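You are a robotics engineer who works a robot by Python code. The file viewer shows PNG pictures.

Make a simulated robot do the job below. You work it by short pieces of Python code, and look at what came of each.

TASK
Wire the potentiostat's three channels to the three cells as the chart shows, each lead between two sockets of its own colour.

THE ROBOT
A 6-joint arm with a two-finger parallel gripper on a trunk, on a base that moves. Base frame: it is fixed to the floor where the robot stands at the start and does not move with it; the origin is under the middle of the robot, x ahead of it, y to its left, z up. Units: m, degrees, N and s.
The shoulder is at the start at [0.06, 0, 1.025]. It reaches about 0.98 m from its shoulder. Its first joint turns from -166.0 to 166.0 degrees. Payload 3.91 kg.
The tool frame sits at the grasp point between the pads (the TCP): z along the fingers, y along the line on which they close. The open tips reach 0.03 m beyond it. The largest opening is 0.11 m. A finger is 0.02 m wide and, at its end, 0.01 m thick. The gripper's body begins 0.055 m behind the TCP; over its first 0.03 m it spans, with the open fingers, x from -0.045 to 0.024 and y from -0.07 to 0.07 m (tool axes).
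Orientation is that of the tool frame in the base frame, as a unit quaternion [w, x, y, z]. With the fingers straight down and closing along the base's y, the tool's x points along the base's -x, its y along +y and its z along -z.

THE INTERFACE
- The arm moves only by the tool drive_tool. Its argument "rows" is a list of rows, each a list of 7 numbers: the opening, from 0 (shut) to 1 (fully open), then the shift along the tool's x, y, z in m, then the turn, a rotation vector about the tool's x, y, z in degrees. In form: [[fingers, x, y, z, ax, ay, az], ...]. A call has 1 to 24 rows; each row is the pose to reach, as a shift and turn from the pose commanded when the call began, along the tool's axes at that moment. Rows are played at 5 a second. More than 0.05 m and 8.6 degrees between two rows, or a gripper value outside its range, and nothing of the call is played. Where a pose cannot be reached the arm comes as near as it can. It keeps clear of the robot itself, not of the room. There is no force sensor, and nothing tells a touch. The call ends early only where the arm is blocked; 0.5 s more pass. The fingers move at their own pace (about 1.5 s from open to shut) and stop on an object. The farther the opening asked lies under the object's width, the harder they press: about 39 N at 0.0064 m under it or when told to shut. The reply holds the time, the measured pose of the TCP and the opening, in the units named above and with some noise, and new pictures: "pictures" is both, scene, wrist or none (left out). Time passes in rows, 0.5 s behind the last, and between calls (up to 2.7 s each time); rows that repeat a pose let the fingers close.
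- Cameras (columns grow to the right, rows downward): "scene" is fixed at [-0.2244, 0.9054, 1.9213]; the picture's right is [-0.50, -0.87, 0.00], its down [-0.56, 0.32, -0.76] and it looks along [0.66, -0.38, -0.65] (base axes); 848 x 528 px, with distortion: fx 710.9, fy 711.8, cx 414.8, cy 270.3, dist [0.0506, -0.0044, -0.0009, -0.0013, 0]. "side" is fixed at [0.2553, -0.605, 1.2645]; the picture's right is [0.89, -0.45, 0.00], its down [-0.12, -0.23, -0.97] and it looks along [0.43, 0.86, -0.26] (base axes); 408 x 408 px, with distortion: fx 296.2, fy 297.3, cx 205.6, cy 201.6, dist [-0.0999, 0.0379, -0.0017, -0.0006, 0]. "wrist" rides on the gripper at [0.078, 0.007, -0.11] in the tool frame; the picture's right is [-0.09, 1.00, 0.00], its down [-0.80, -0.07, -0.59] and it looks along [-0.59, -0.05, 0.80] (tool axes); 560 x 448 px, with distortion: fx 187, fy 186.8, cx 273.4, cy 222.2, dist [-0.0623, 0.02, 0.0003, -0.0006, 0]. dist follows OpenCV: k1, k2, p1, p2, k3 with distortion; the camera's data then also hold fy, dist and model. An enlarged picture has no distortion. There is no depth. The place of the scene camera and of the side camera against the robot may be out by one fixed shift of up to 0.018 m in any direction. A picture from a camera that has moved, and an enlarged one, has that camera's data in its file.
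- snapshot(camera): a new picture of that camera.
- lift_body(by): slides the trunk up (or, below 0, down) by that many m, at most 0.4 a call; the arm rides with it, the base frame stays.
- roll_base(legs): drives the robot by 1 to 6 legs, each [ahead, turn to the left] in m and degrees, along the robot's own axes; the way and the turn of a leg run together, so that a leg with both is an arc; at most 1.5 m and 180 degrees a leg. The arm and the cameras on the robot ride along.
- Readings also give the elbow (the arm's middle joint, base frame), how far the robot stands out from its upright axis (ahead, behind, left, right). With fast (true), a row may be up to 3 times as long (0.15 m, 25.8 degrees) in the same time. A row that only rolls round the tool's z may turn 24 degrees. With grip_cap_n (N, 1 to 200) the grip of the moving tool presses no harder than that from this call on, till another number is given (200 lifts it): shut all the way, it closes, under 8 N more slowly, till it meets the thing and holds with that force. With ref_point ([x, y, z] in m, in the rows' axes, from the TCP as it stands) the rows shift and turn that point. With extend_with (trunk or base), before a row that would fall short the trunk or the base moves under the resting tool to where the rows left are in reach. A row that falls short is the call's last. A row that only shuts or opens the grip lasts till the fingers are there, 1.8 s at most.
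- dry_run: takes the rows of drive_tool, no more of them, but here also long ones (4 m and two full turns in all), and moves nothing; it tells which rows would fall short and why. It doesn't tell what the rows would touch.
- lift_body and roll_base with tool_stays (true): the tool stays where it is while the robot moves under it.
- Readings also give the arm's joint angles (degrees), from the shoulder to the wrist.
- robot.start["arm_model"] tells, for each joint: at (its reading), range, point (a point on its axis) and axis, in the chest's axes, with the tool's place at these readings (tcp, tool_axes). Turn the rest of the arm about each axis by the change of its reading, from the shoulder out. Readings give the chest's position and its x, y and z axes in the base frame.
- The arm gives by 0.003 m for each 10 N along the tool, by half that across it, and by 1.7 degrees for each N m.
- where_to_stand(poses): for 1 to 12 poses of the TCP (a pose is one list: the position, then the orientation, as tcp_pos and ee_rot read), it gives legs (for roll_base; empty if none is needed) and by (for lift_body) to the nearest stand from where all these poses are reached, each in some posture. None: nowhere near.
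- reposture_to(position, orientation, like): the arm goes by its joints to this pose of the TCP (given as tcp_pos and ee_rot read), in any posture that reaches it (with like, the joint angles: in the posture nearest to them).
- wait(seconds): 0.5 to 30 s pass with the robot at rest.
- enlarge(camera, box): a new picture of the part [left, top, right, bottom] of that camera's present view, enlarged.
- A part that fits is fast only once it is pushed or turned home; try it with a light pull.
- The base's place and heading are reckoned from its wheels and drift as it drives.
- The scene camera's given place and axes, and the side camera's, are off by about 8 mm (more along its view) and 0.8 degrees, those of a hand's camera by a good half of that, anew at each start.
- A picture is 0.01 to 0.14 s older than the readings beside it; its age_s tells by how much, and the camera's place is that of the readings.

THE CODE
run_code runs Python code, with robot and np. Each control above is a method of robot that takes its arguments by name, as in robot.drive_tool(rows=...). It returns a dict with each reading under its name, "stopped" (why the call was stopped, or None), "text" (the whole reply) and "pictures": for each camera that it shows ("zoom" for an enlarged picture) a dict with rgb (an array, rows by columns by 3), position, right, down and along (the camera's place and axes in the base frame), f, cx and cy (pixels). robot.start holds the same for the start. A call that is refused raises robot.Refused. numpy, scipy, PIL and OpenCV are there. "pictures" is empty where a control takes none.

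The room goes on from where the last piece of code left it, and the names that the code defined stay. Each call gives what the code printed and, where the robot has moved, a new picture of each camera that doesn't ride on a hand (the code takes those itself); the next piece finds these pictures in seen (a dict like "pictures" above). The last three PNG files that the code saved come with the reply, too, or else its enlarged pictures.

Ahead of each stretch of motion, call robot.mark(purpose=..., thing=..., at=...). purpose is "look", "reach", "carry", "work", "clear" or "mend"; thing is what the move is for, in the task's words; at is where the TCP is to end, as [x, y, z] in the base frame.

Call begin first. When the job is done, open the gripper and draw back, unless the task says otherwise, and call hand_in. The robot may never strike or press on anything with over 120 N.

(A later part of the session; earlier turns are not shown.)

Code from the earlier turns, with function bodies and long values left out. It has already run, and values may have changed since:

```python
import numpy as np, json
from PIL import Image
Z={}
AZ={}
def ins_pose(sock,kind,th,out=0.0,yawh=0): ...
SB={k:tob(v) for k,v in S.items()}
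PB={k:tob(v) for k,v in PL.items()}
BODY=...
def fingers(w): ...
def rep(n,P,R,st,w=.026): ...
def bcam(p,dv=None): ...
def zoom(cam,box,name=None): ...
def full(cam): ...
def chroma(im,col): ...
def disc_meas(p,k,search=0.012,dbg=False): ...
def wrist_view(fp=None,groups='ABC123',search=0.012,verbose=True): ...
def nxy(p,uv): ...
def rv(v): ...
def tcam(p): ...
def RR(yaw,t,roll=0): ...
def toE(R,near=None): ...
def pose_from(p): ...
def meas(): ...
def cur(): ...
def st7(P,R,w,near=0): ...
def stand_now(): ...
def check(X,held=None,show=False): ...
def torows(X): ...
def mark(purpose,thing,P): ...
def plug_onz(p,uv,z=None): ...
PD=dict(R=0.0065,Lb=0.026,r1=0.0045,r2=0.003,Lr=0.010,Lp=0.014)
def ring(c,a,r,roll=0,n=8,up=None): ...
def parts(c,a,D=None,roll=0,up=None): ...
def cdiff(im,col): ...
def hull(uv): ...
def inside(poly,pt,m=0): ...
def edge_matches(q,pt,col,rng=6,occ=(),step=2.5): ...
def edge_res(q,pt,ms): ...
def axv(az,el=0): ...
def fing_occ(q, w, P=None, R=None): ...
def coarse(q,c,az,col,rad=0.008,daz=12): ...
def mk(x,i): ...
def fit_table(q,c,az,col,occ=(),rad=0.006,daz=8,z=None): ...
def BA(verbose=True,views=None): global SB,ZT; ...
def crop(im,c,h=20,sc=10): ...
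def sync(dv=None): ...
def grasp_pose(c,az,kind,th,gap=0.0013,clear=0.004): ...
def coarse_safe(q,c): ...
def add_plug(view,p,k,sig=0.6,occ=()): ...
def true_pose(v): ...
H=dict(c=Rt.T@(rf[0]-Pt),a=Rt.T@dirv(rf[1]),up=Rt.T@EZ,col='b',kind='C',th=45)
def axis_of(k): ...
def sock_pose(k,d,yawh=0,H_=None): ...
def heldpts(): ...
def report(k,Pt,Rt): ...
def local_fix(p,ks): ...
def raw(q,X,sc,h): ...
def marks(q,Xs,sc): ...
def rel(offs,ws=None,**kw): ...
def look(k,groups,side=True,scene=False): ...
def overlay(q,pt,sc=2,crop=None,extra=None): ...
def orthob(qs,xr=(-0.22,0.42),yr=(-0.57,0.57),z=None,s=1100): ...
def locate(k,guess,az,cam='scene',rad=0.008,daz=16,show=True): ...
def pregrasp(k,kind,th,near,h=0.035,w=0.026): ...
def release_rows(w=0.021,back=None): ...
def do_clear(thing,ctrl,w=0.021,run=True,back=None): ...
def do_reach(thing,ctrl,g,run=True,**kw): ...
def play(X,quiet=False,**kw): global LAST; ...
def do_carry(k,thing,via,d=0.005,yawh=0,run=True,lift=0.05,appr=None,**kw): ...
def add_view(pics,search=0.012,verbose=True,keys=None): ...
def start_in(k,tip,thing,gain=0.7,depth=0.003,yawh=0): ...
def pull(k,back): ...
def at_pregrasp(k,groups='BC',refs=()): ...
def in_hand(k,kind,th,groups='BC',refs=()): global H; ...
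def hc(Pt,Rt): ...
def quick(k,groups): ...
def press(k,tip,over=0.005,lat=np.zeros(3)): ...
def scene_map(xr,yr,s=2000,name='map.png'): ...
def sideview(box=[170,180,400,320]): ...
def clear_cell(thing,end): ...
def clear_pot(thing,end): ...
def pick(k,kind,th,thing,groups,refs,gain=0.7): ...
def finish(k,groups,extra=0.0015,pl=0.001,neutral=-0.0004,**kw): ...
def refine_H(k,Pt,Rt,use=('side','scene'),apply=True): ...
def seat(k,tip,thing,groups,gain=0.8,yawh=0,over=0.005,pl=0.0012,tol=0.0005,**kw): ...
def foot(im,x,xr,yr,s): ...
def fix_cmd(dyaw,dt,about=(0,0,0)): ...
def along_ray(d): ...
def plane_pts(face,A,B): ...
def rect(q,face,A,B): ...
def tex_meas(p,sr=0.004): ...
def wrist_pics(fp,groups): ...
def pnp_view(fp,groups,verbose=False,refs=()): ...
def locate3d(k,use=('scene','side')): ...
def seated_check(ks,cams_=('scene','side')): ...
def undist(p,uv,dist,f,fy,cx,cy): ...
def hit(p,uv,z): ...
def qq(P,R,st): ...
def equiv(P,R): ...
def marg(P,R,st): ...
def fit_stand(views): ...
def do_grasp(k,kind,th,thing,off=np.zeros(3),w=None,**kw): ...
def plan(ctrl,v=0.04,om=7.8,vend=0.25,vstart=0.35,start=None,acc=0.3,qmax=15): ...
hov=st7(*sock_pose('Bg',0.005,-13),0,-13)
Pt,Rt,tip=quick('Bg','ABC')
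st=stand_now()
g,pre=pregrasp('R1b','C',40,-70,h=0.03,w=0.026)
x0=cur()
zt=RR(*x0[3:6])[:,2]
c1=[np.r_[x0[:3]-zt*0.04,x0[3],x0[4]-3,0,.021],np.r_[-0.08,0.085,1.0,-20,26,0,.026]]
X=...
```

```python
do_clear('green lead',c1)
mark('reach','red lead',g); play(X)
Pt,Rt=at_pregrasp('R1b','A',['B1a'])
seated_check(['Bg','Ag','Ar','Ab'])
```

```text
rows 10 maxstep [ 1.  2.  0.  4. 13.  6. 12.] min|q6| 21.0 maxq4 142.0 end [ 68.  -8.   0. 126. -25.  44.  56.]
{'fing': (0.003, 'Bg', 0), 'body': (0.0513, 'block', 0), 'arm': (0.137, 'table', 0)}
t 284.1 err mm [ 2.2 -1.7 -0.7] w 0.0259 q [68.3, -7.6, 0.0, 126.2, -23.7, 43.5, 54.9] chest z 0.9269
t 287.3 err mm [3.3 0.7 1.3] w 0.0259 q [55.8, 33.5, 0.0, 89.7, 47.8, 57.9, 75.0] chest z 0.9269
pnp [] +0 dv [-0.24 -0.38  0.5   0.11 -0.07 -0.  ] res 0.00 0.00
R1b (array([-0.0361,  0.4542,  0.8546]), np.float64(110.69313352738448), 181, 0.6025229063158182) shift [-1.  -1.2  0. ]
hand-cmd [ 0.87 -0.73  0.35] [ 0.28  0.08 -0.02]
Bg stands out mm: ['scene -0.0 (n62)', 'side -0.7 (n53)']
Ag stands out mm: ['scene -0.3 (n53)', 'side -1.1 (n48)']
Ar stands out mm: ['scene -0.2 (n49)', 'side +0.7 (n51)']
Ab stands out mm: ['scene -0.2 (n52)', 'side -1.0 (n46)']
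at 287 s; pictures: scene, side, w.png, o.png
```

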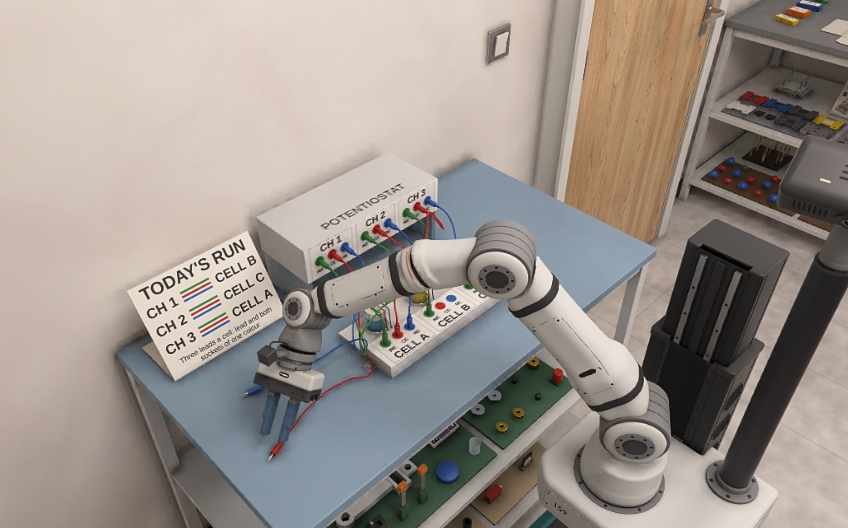

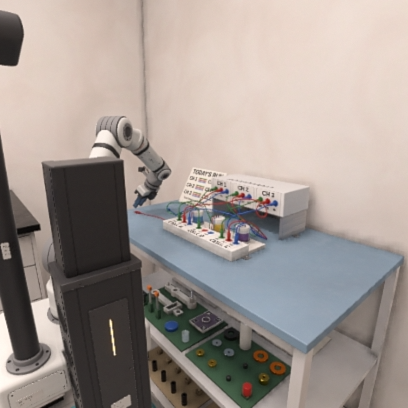

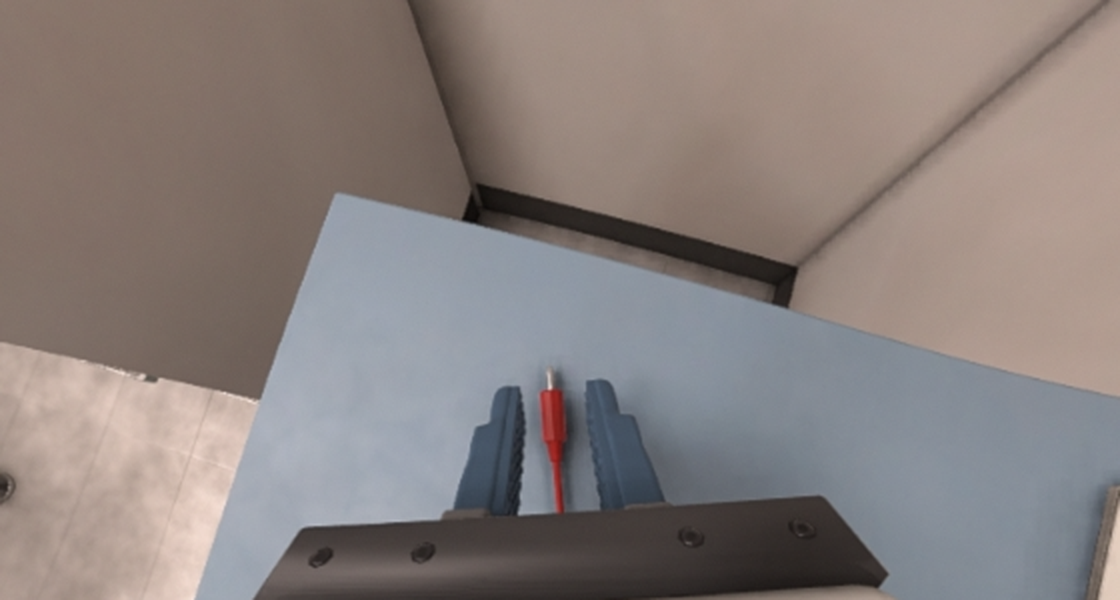

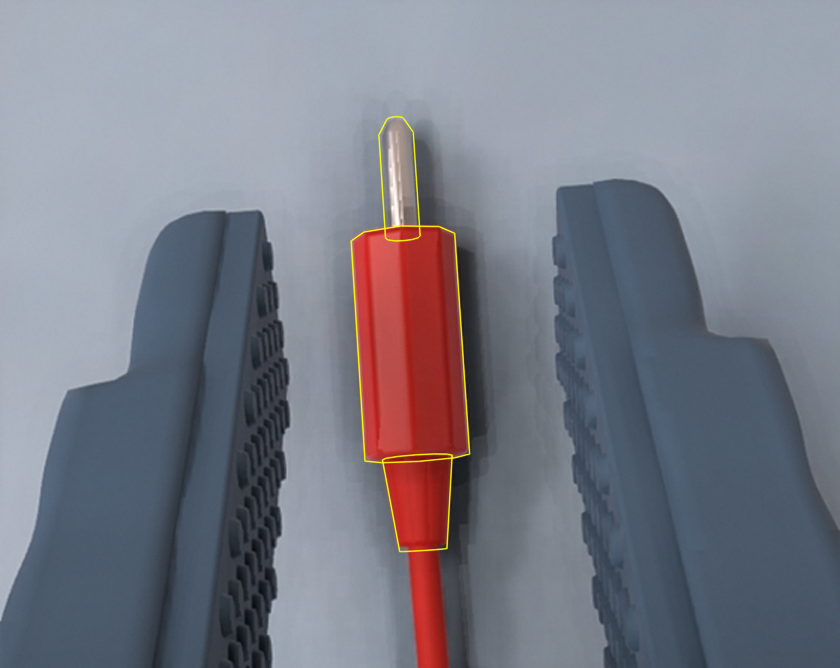

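```python
g=do_grasp('R1b','C',40,'red lead',off=(Pt-cur()[:3])*0.85)
Pt,Rt=in_hand('R1b','C',40,'A',['B1a'])
x0=cur(); hov=st7(*sock_pose('Br',0.005,-13),0,-13)
X=plan([x0+[0,0,0.05,0,0,0,0],[0.01,0.35,1.02,-58,-22,0,0],[0.06,0.2,1.11,-40,3,0,0],[0.05,0.06,1.12,-22,22,0,0],[-0.018,0.004,1.06,-14,41,0,0],hov+[-0.004,0,0.04,0,-1,0,0],hov],om=8.3,vend=0.12,v=0.045); check(X,heldpts(),show=True)
```

```text
t 289.3 err mm [ 3.  -1.8  0.6] w 0.0097 q [55.9, 35.5, 0.0, 91.7, 50.2, 55.6, 71.2] chest z 0.9269
pnp [] +0 dv [-0.36 -0.13  0.32  0.04 -0.11 -0.  ] res 0.00 0.00
hand-cmd [ 0.96 -0.08  0.22] [ 0.26 -0.37 -0.17]
(array([-0.0361,  0.4551,  0.8546]), np.float64(110.87735360920243), 85, 0.6469981644490589) shift [-0.06  0.93  0.  ]
H [-1.78  0.03 30.82] [0.7619 0.     0.6477] ay 0.0013
[ -0.03    0.437   0.894 -69.139 -39.734   0.      0.   ] [56. 34.  0. 91. 49. 56. 73.]
[ -0.026   0.428   0.92  -68.066 -38.038   0.      0.   ] [56. 32.  0. 89. 45. 59. 76.]
[ -0.017   0.407   0.954 -65.368 -33.82    0.      0.   ] [57. 31.  0. 85. 38. 65. 80.]
[ -0.005   0.379   0.985 -61.815 -28.348   0.      0.   ] [59. 29.  0. 81. 30. 71. 82.]
[  0.008   0.348   1.012 -57.926 -22.48    0.      0.   ] [60. 28.  0. 77. 23. 77. 81.]
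[  0.02    0.315   1.037 -53.863 -16.532   0.      0.   ] [62. 28.  0. 73. 16. 82. 78.]
[  0.032   0.28    1.059 -49.614 -10.541   0.      0.   ] [63. 26.  0. 71. 10. 86. 74.]
[  0.042   0.243   1.079 -45.118  -4.488   0.      0.   ] [65. 25.  0. 70.  4. 87. 69.]
[  0.05    0.204   1.096 -40.303   1.628   0.      0.   ] [67. 22.  0. 72. -1. 86. 63.]
[  0.053   0.163   1.107 -35.19    7.721   0.      0.   ] [69. 18.  0. 76. -6. 82. 56.]
[  0.052   0.123   1.112 -30.027  13.776   0.      0.   ] [ 71.  13.   0.  82. -10.  76.  49.]
[  0.044   0.085   1.111 -25.081  20.009   0.      0.   ] [ 74.   8.   0.  90. -14.  67.  43.]
[  0.029   0.052   1.1   -20.749  26.679   0.      0.   ] [ 77.   2.   0. 100. -17.  56.  39.]
[  0.008   0.027   1.078 -17.246  33.82    0.      0.   ] [ 79.  -4.   0. 112. -22.  43.  39.]
[ -0.011   0.012   1.043 -14.822  40.601   0.      0.   ] [ 80.  -8.   0. 124. -31.  29.  46.]
[ -0.02    0.008   1.014 -13.832  44.371   0.      0.   ] [ 81.  -8.   0. 131. -46.  21.  60.]
[ -0.023   0.006   0.995 -13.446  46.224   0.      0.   ] [ 81.  -7.   0. 134. -60.  18.  74.]
[ -0.025   0.006   0.98  -13.239  47.417   0.      0.   ] [ 81.  -6.   0. 137. -74.  16.  88.]
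[ -0.025   0.006   0.967 -13.11   48.319   0.      0.   ] [ 81.  -5.   0. 138. -89.  16. 103.]
[ -0.025   0.005   0.954 -13.04   48.955   0.      0.   ] [  81.   -4.    0.  140. -100.   16.  115.]
[ -0.025   0.006   0.945 -13.009  49.354   0.      0.   ] [  81.   -2.    0.  141. -109.   17.  124.]
[ -0.024   0.006   0.938 -13.001  49.567   0.      0.   ] [  81.   -2.    0.  141. -114.   17.  129.]
[ -0.024   0.006   0.935 -13.     49.631   0.      0.   ] [  81.   -1.    0.  141. -115.   18.  130.]
rows 23 maxstep [ 3.  6.  0. 12. 14. 14. 14.] min|q6| 16.0 maxq4 141.0 end [  81.   -1.    0.  141. -115.   18.  130.]
{'fing': (0.0132, 'cell0.0', 22), 'body': (0.059, 'table', 0), 'arm': (0.1332, 'Ag', 0), 'held': (0.005, 'block', 22)}
at 289 s; pictures: scene, side, o.png
```

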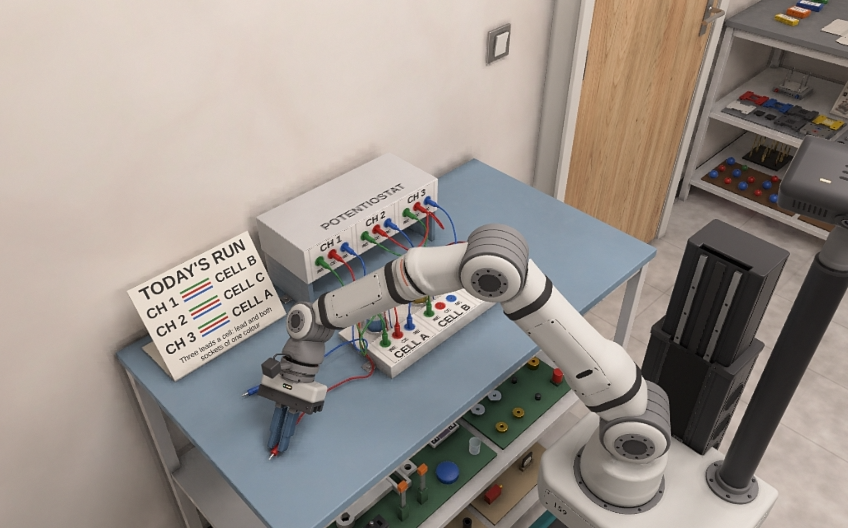

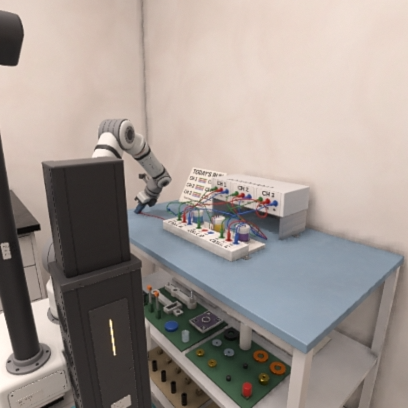

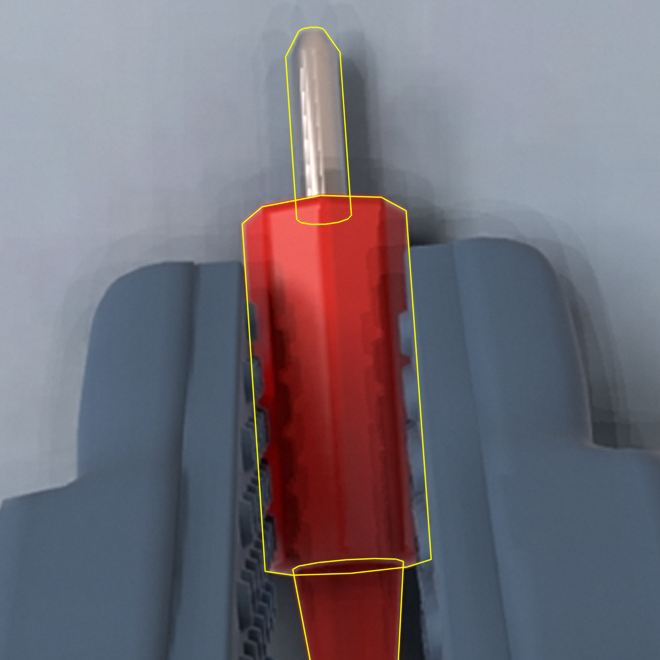

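```python
mark('carry','red lead',sock_pose('Br',-PD['Lp'],-13)[0]); play(X)
Pt,Rt,tip=look('Br','ABC'); hc(Pt,Rt)
a=zoom('scene',[215,230,485,410]); b=zoom('side',[130,160,250,250])
Image.fromarray(np.hstack([np.array(Image.fromarray(p['rgb']).resize((int(600*p['rgb'].shape[1]/p['rgb'].shape[0]),600),Image.LANCZOS)) for p in (a,b)])).save('v.png')
```

```text
t 294.3 err mm [ 0.9  0.8 -0.9] w 0.0097 q [80.6, -0.8, 0.0, 140.9, -114.4, 17.5, 129.8] chest z 0.9269
pnp ['Br', 'Bb'] +21 dv [ 0.67 -0.38 -0.69  0.29  0.31  0.27] res 0.25 0.09
Br tip-socket mm [0.22 1.19 2.66] axis [-0.0047  0.0031 -1.    ]
side shift px [0.02 0.04] 1
   hand-cmd [ 0.46  1.14 -2.21] [-0.23 -0.3   0.11]
at 294 s; pictures: scene, side, o.png, v.png
```

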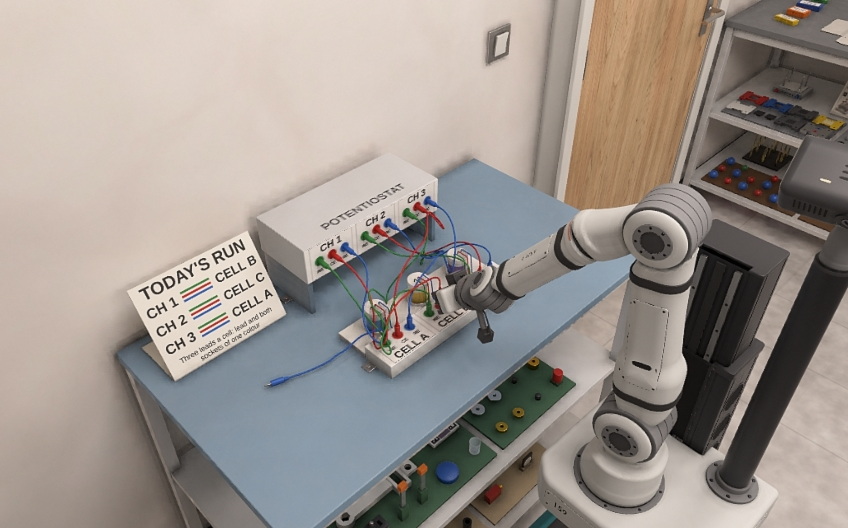

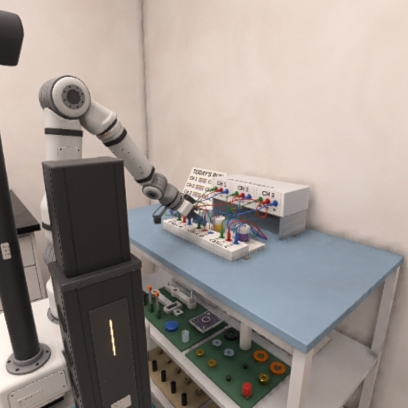

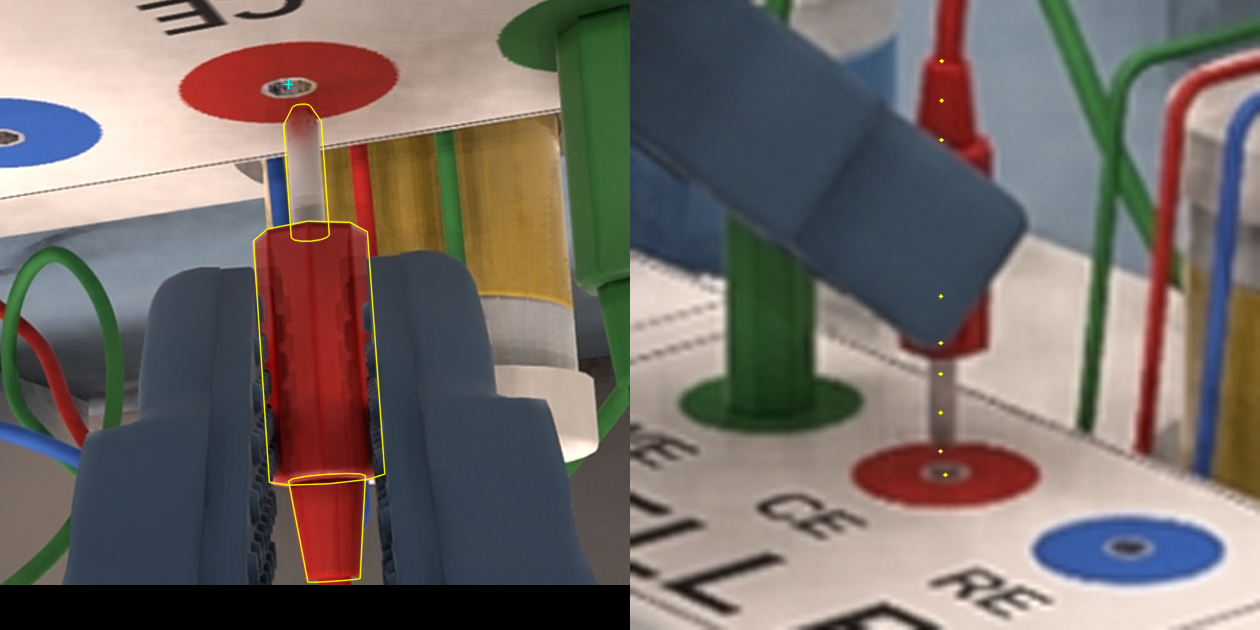

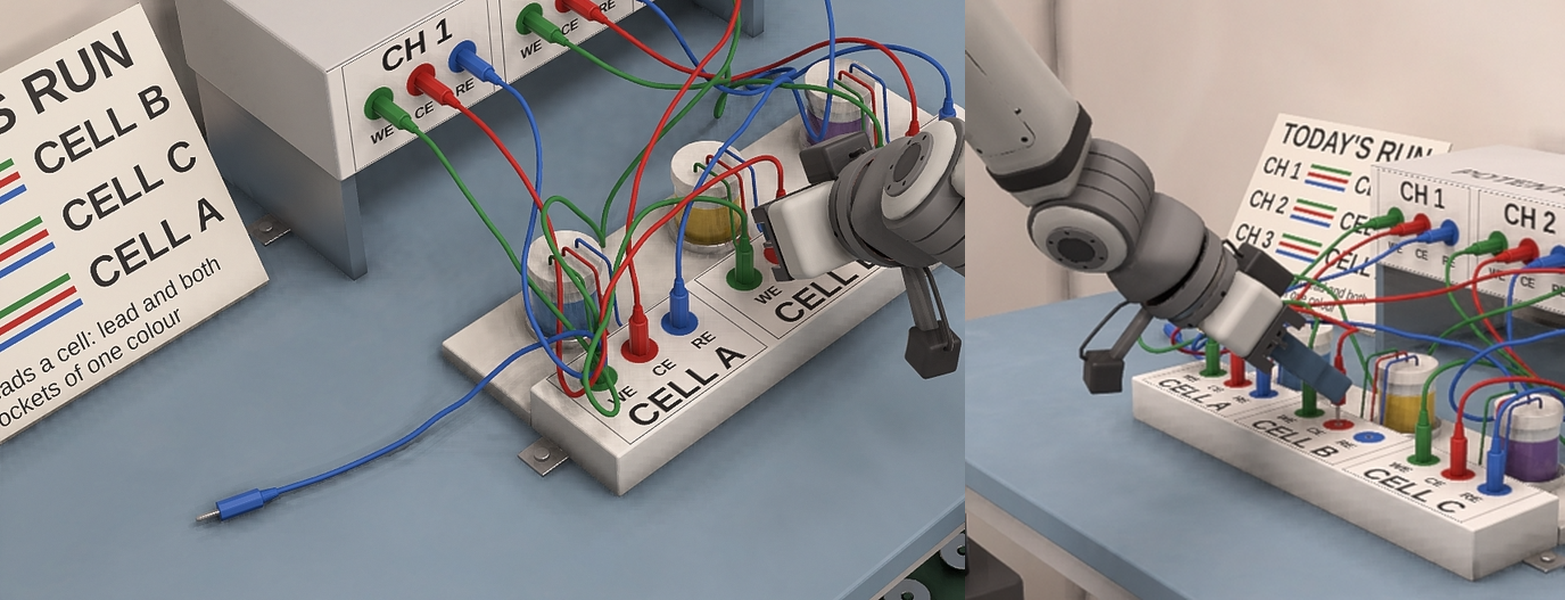

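```python
seat('Br',tip,'red lead','ABC',gain=0.85,yawh=-13,pl=0.0015)
scene_map((-0.15,0.25),(0.0,0.5),2600)
```

```text
pnp ['Br', 'Bb'] +21 dv [ 0.67 -0.37 -0.69  0.3   0.32  0.27] res 0.27 0.09
Br tip-socket mm [0.22 1.19 2.66] axis [-0.0047  0.0031 -1.    ]
t 295.5 err mm [ 1.6  0.3 -0.7] w 0.0097 q [80.9, -0.2, 0.0, 141.5, -118.7, 17.9, 134.0] chest z 0.9269
pnp ['Br', 'Bb'] +19 dv [ 0.51 -0.3  -0.29 -0.36 -0.06 -0.84] res 0.33 0.13
Br tip-socket mm [-0.18  0.09 -2.44] axis [-0.0028  0.0033 -1.    ]
   hand-cmd [ 0.15  1.01 -0.69] [-0.15 -0.2   0.15]
t 296.6 err mm [ 1.2 -0.2  4.8] w 0.0097 q [80.8, 1.6, 0.0, 142.7, -127.9, 20.1, 143.5] chest z 0.9282
pnp ['Br', 'Bb'] +0 dv [ 0.62 -1.44 -0.73  0.44  0.13  0.06] res 0.86 0.47
Br tip-socket mm [  0.35  -0.04 -13.82] axis [ 0.0132  0.0019 -0.9999]
   hand-cmd [-0.15  0.9   3.9 ] [0.05 0.71 0.27]
t 297.4 err mm [ 2.8  0.  -2.6] w 0.0097 q [80.9, 1.3, 0.0, 142.2, -125.1, 19.1, 140.6] chest z 0.9279
pnp ['Bb'] +13 dv [ 1.43 -0.27 -2.82 -1.05  1.18 -1.75] res 1.11 0.31
Br tip-socket mm [ -0.17   0.18 -13.78] axis [-0.0011  0.0033 -1.    ]
side shift px [0.08 0.04] 1
   hand-cmd [-0.02  1.11 -1.61] [-0.07 -0.11  0.17]
SEATED Br
at 297 s; pictures: scene, side, o.png, map.png
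```

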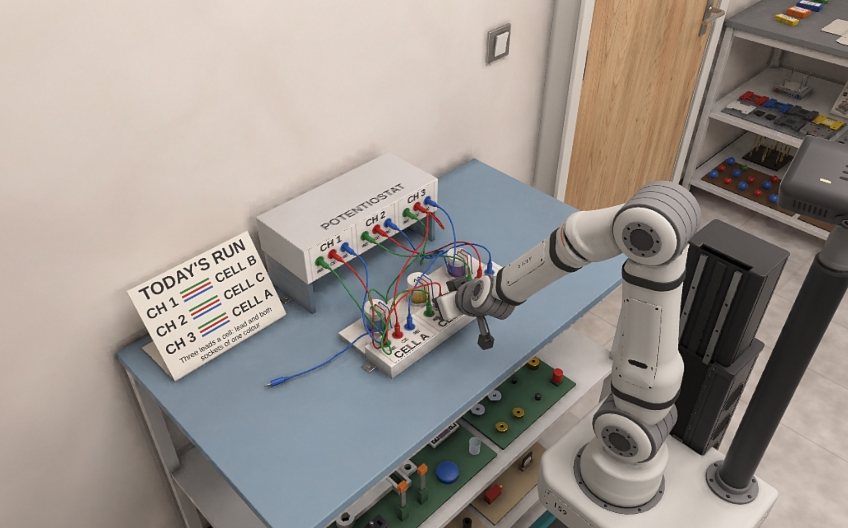

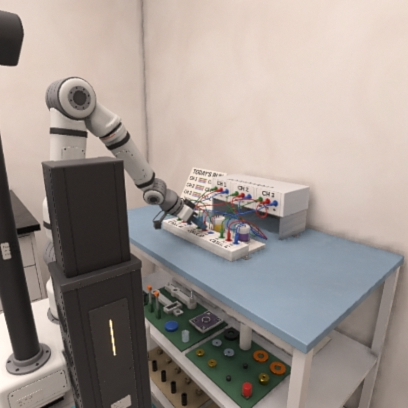

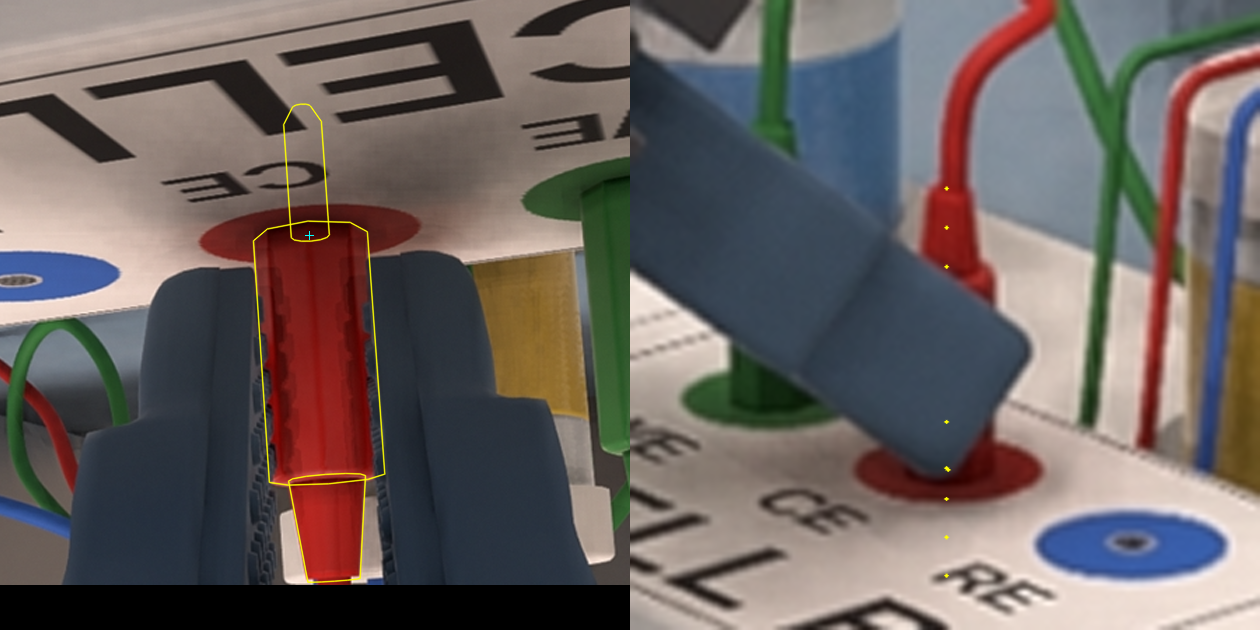

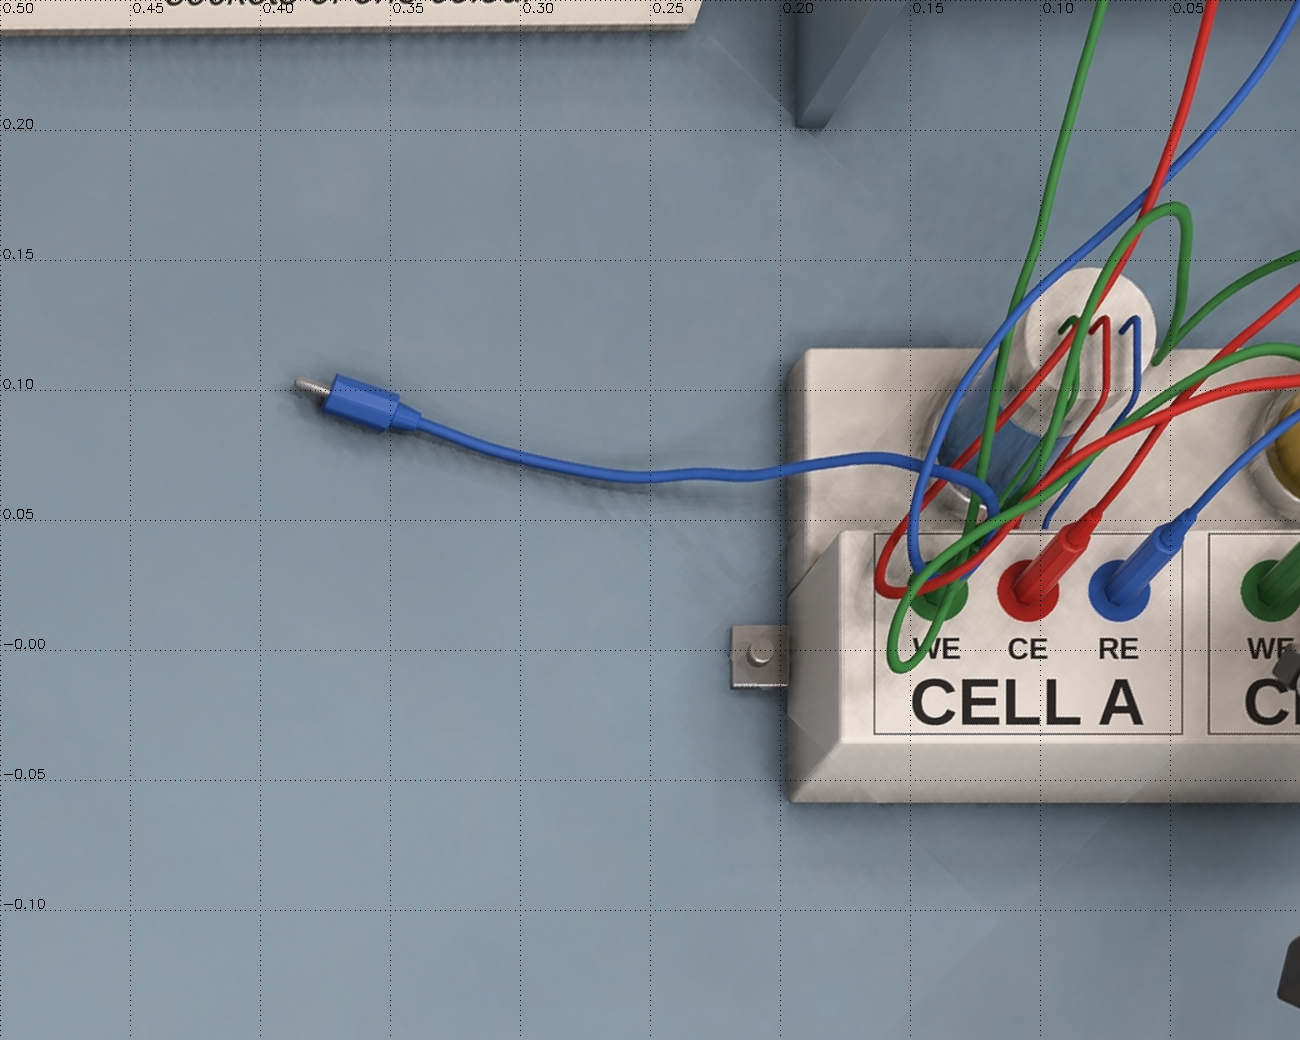

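```python
locate('B1a',(0.095,0.361),70)
fix_cmd(0,np.array([0.0,0.0005,0.0]))
st=stand_now(); rep('B1a',*grasp_pose(PB['B1a'],AZ['B1a'],'C',40),st)
for yh in (-13,-16): print(yh,qq(*ins_pose(SB['Bb'],'C',40,-0.005,yh),st))
g,pre=pregrasp('B1a','C',40,-110,h=0.03,w=0.026); print(g)
x0=cur(); zt=RR(*x0[3:6])[:,2]
c1=[np.r_[x0[:3]-zt*0.04,x0[3],x0[4]-3,0,.021],np.r_[-0.085,0.05,1.015,-22,26,0,.026]]
do_clear('red lead',c1,run=False)
X=plan([np.r_[-0.07,0.16,1.07,-48,0,0,.026],np.r_[0.04,0.32,1.05,-88,-26,0,.026],pre+[-0.003,0,.05,3,3,0,0],pre],start=c1[-1],om=8.3,vstart=0.5,vend=0.15); check(X,show=True)
# soft things: the bundle beside cell A and the CH1 cables
soft=np.vstack([np.linspace([0.16,y,0.984],[0.0,0.19,0.93],12) for y in (0.159,0.125,0.091)]+[np.linspace([-0.045,0.2,0.92],[0.04,0.05,0.99],12)])
for nm,XX in (('path',X),('grasp',[g])):
    print(nm,min(np.linalg.norm((x[:3]+np.vstack([BODY,fingers(.026)])@RR(*x[3:6]).T)[:,None]-soft[None],axis=2).min() for x in XX))
```

```text
B1a scene (array([0.0949, 0.3611, 0.8546]), np.float64(71.28764682606084), 93, 0.31295031385206923)
B1a (array([66, 33, 96, 56, 35, 89]), True) {'fing': (0.0013, 'table'), 'body': (0.0439, 'table'), 'arm': (0.0657, 'cell0.1')}
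-13 [[87, 2, 144, -142, 18, 153]]
-16 [[85, 2, 143, -132, 20, 147]]
[   0.0891    0.344     0.8793 -108.7124  -40.        0.        0.026 ]
rows 11 maxstep [ 1.  2.  0.  4. 13.  8. 13.] min|q6| 17.0 maxq4 143.0 end [ 73. -10.   0. 127. -22.  45.  51.]
{'fing': (0.0029, 'Br', 0), 'body': (0.0512, 'block', 0), 'arm': (0.1374, 'table', 0)}
[ -0.083   0.062   1.021 -24.816  23.212   0.      0.026] [ 71.  -9.   0. 123. -20.  50.  53.]
[ -0.08    0.081   1.029 -29.379  18.81    0.      0.026] [ 70.  -6.   0. 119. -17.  56.  57.]
[ -0.074   0.105   1.038 -35.186  13.418   0.      0.026] [ 68.  -2.   0. 112. -12.  63.  61.]
[ -0.066   0.13    1.046 -41.113   8.157   0.      0.026] [ 67.   1.   0. 107.  -8.  68.  65.]
[ -0.057   0.155   1.051 -47.164   3.039   0.      0.026] [ 67.   5.   0. 101.  -3.  73.  70.]
[ -0.046   0.179   1.054 -53.341  -1.926   0.      0.026] [66.  8.  0. 97.  2. 75. 75.]
[ -0.033   0.204   1.055 -59.644  -6.729   0.      0.026] [66. 12.  0. 93.  7. 77. 80.]
[ -0.018   0.229   1.052 -66.07  -11.367   0.      0.026] [66. 15.  0. 89. 12. 77. 86.]
[ -0.002   0.253   1.047 -72.607 -15.847   0.      0.026] [66. 17.  0. 87. 16. 75. 91.]
[  0.015   0.276   1.038 -79.232 -20.195   0.      0.026] [66. 20.  0. 85. 21. 72. 96.]
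[  0.033   0.297   1.025 -85.903 -24.475   0.      0.026] [ 66.  22.   0.  85.  25.  67. 100.]
[  0.051   0.315   1.007 -92.578 -28.746   0.      0.026] [ 66.  24.   0.  85.  30.  61. 103.]
[  0.068   0.331   0.982 -99.229 -33.055   0.      0.026] [ 66.  26.   0.  87.  35.  53. 104.]
[   0.081    0.34     0.953 -104.41   -36.571    0.       0.026] [ 65.  28.   0.  90.  42.  45. 102.]
[   0.087    0.343    0.93  -107.131  -38.608    0.       0.026] [65. 30.  0. 93. 47. 41. 98.]
[   0.089    0.344    0.915 -108.343  -39.645    0.       0.026] [66. 31.  0. 94. 51. 38. 95.]
[   0.089    0.344    0.909 -108.712  -40.       0.       0.026] [66. 31.  0. 95. 52. 37. 94.]
rows 17 maxstep [  9.  10.   0.  19. 105.  30.  87.] min|q6| 19.0 maxq4 142.0 end [66. 31.  0. 95. 52. 37. 94.]
{'fing': (0.0313, 'table', 16), 'body': (0.0739, 'table', 16), 'arm': (0.0839, '1g', 16)}
path 0.0630034729757054
grasp 0.04488995391019656
at 297 s; pictures: loc.png
```

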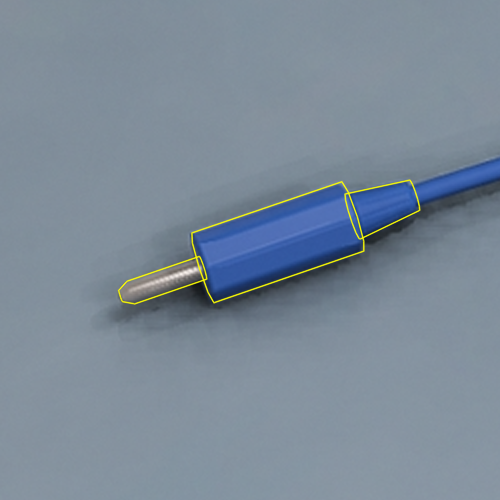

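```python
do_clear('red lead',c1)
mark('reach','blue lead',g); play(X)
Pt,Rt=at_pregrasp('B1a','A',['B1a'])
seated_check(['Bg','Br'])
```

```text
rows 11 maxstep [ 1.  2.  0.  4. 13.  8. 13.] min|q6| 17.0 maxq4 143.0 end [ 73. -10.   0. 127. -22.  45.  51.]
{'fing': (0.0029, 'Br', 0), 'body': (0.0512, 'block', 0), 'arm': (0.1374, 'table', 0)}
t 300.4 err mm [ 0.2  0.6 -0.1] w 0.0255 q [73.2, -10.5, 0.0, 126.4, -21.8, 45.1, 50.3] chest z 0.9266
t 304.3 err mm [1.8 0.  0.3] w 0.0255 q [65.7, 31.0, 0.0, 94.6, 52.5, 37.3, 93.6] chest z 0.9266
pnp ['B1a'] +0 dv [ 0.17  0.22  0.09 -0.08  0.11  0.02] res 0.21 0.08
B1a (array([0.0948, 0.3612, 0.8546]), np.float64(71.49438416533432), 182, 0.5121413961291422) shift [-0.1  0.1  0. ]
hand-cmd [ 0.76 -0.1   0.07] [-0.13 -0.31 -0.04]
Bg stands out mm: ['scene +0.0 (n62)', 'side -0.8 (n53)']
Br stands out mm: ['scene -0.1 (n64)', 'side -1.5 (n55)']
at 304 s; pictures: scene, side, w.png, o.png
```

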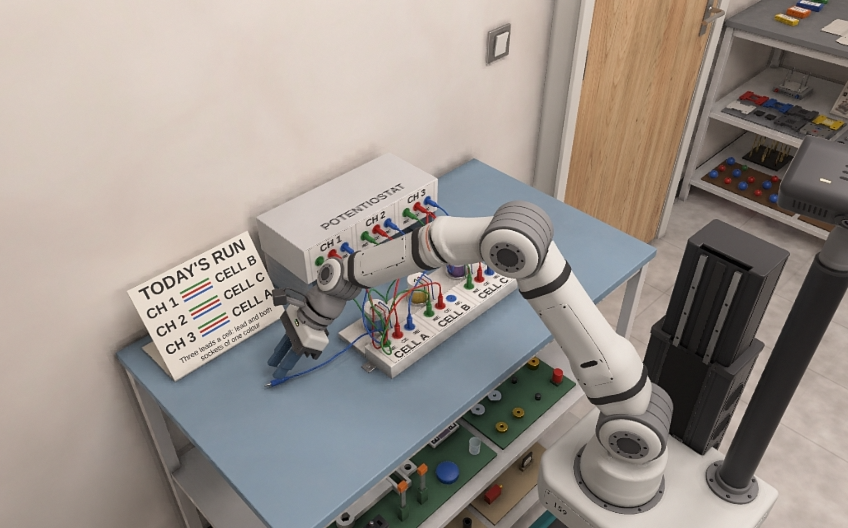

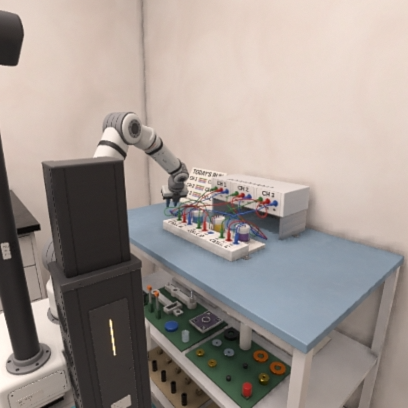

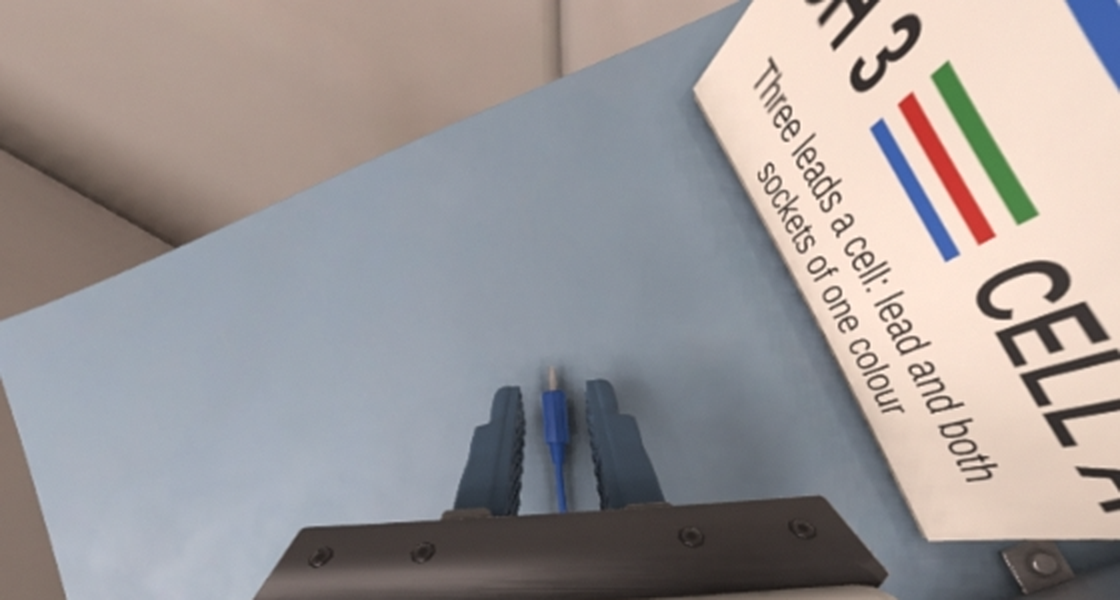

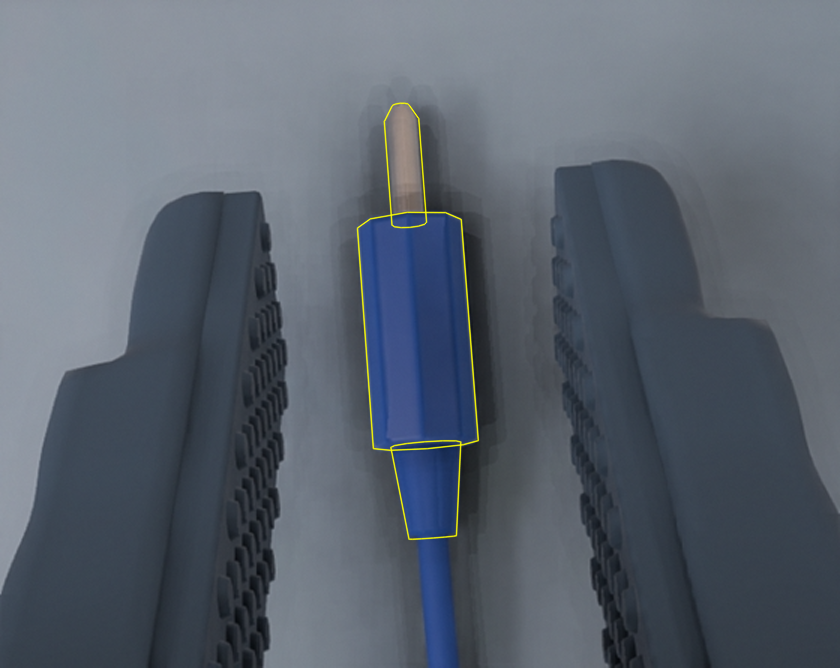

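```python
g=do_grasp('B1a','C',40,'blue lead',off=(Pt-cur()[:3])*0.85)
Pt,Rt=in_hand('B1a','C',40,'A',['A0'] if False else [])
x0=cur(); hov=st7(*sock_pose('Bb',0.0055,-15),0,-15)
X=plan([x0+[0,0,0.05,0,0,0,0],[0.08,0.30,1.03,-92,-24,0,0],[0.07,0.18,1.125,-58,0,0,0],[0.045,0.035,1.125,-28,21,0,0]],om=8.3,vend=0.5,v=0.04); check(X,heldpts(),show=True)
```

```text
t 306.2 err mm [ 1.2 -0.9 -0.2] w 0.01 q [65.8, 33.3, 0.0, 96.0, 56.7, 35.7, 88.0] chest z 0.9266
pnp [] +0 dv [0. 0. 0. 0. 0. 0.] res 0.00 0.00
hand-cmd [ 0.78 -1.11 -0.68] [ 0.17 -0.29  0.08]
(array([0.095 , 0.3603, 0.8546]), np.float64(71.34023922963704), 77, 0.46507070246514726) shift [ 0.22 -0.87  0.  ]
H [-1.53  0.06 30.13] [0.7628 0.     0.6467] ay 0.0057
[   0.088    0.344    0.892 -108.321  -39.823    0.       0.   ] [66. 32.  0. 95. 54. 36. 91.]
[   0.088    0.34     0.916 -107.06   -38.632    0.       0.   ] [66. 31.  0. 93. 48. 40. 96.]
[   0.086    0.33     0.95  -103.406  -35.292    0.       0.   ] [ 66.  29.   0.  89.  40.  47. 102.]
[  0.084   0.313   0.983 -97.909 -30.473   0.      0.   ] [ 67.  28.   0.  84.  32.  57. 104.]
[  0.081   0.295   1.011 -91.975 -25.502   0.      0.   ] [ 68.  28.   0.  78.  26.  66. 104.]
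[  0.079   0.275   1.035 -85.932 -20.666   0.      0.   ] [ 68.  28.   0.  74.  21.  74. 101.]
[  0.077   0.255   1.056 -79.79  -15.955   0.      0.   ] [69. 28.  0. 70. 16. 80. 97.]
[  0.074   0.233   1.074 -73.579 -11.336   0.      0.   ] [69. 27.  0. 67. 11. 85. 92.]
[  0.071   0.209   1.089 -67.322  -6.78    0.      0.   ] [70. 26.  0. 66.  7. 88. 86.]
[  0.068   0.184   1.101 -61.034  -2.267   0.      0.   ] [70. 24.  0. 67.  2. 89. 79.]
[  0.065   0.157   1.11  -54.725   2.218   0.      0.   ] [71. 22.  0. 69. -2. 88. 72.]
[  0.06    0.13    1.117 -48.402   6.684   0.      0.   ] [72. 19.  0. 73. -6. 85. 65.]
[  0.056   0.101   1.121 -42.072  11.137   0.      0.   ] [74. 15.  0. 78. -9. 81. 58.]
[  0.051   0.072   1.124 -35.862  15.494   0.      0.   ] [ 76.  11.   0.  83. -12.  76.  50.]
[  0.048   0.05    1.125 -31.171  18.78    0.      0.   ] [ 78.   9.   0.  87. -13.  71.  45.]
[  0.045   0.035   1.125 -28.     21.      0.      0.   ] [ 80.   7.   0.  90. -14.  67.  40.]
rows 16 maxstep [ 2.  4.  0.  5.  9. 10.  7.] min|q6| 36.0 maxq4 96.0 end [ 80.   7.   0.  90. -14.  67.  40.]
{'fing': (0.0143, 'table', 0), 'body': (0.0571, 'table', 0), 'arm': (0.0759, '1g', 0), 'held': (0.0135, 'table', 0)}
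at 306 s; pictures: scene, side, o.png
```

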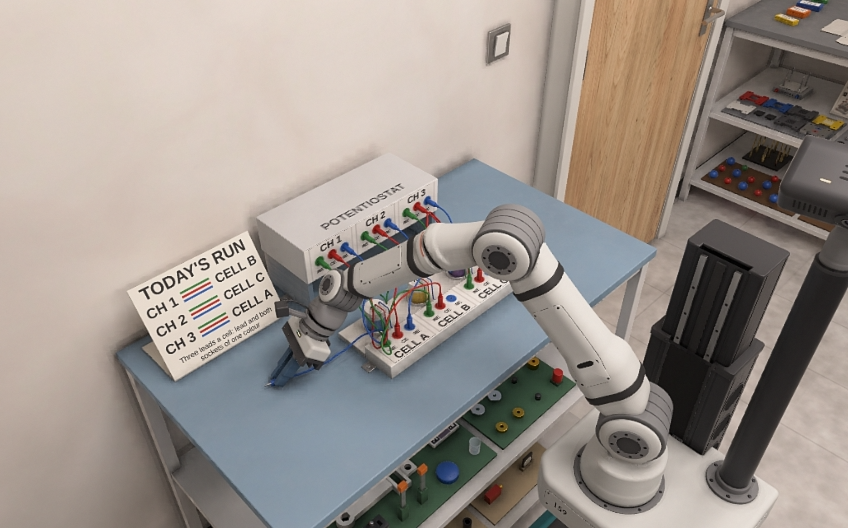

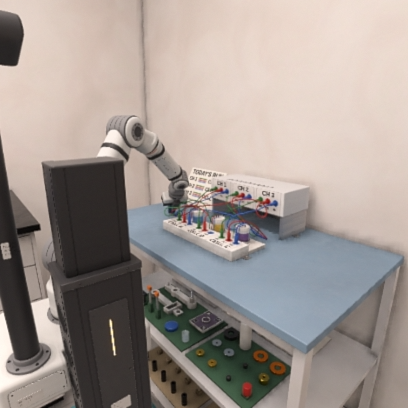

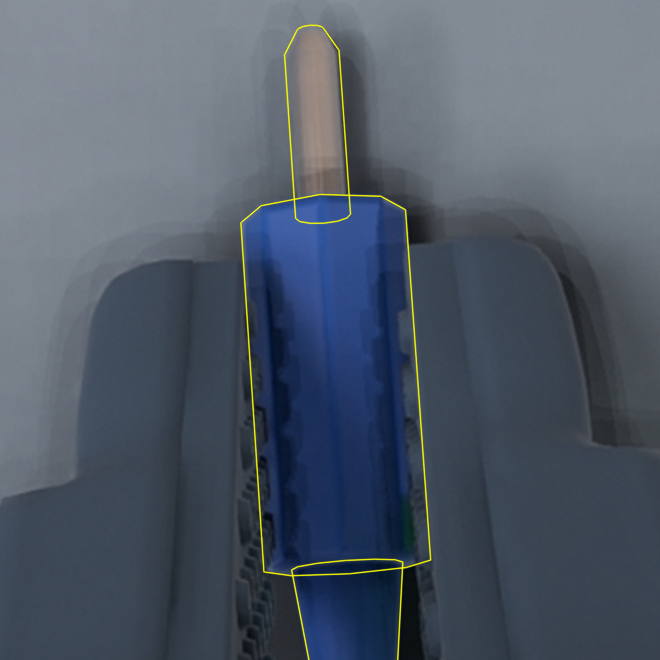

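```python
Z['held']=Z['held0']; along_ray(0.0005); print(H['c'])
mark('carry','blue lead',sock_pose('Bb',-PD['Lp'],-15)[0]); play(X)
def twoview(sb=[290,225,480,385],db=[140,150,250,250],name='v.png'):
    a=zoom('scene',sb); b=zoom('side',db)
    Image.fromarray(np.hstack([np.array(Image.fromarray(p['rgb']).resize((int(750*p['rgb'].shape[1]/p['rgb'].shape[0]),750),Image.LANCZOS)) for p in (a,b)])).save(name)
twoview()
fp=full('wrist'); Image.fromarray(fp['rgb'][:300]).resize((1680,900),Image.LANCZOS).save('w.png')
```

```text
[-0.0018  0.      0.0306]
t 309.8 err mm [ 2.5 -4.4 -1.7] w 0.01 q [80.4, 6.7, 0.0, 89.8, -12.9, 66.7, 39.4] chest z 0.9266
at 310 s; pictures: scene, side, v.png, w.png
```

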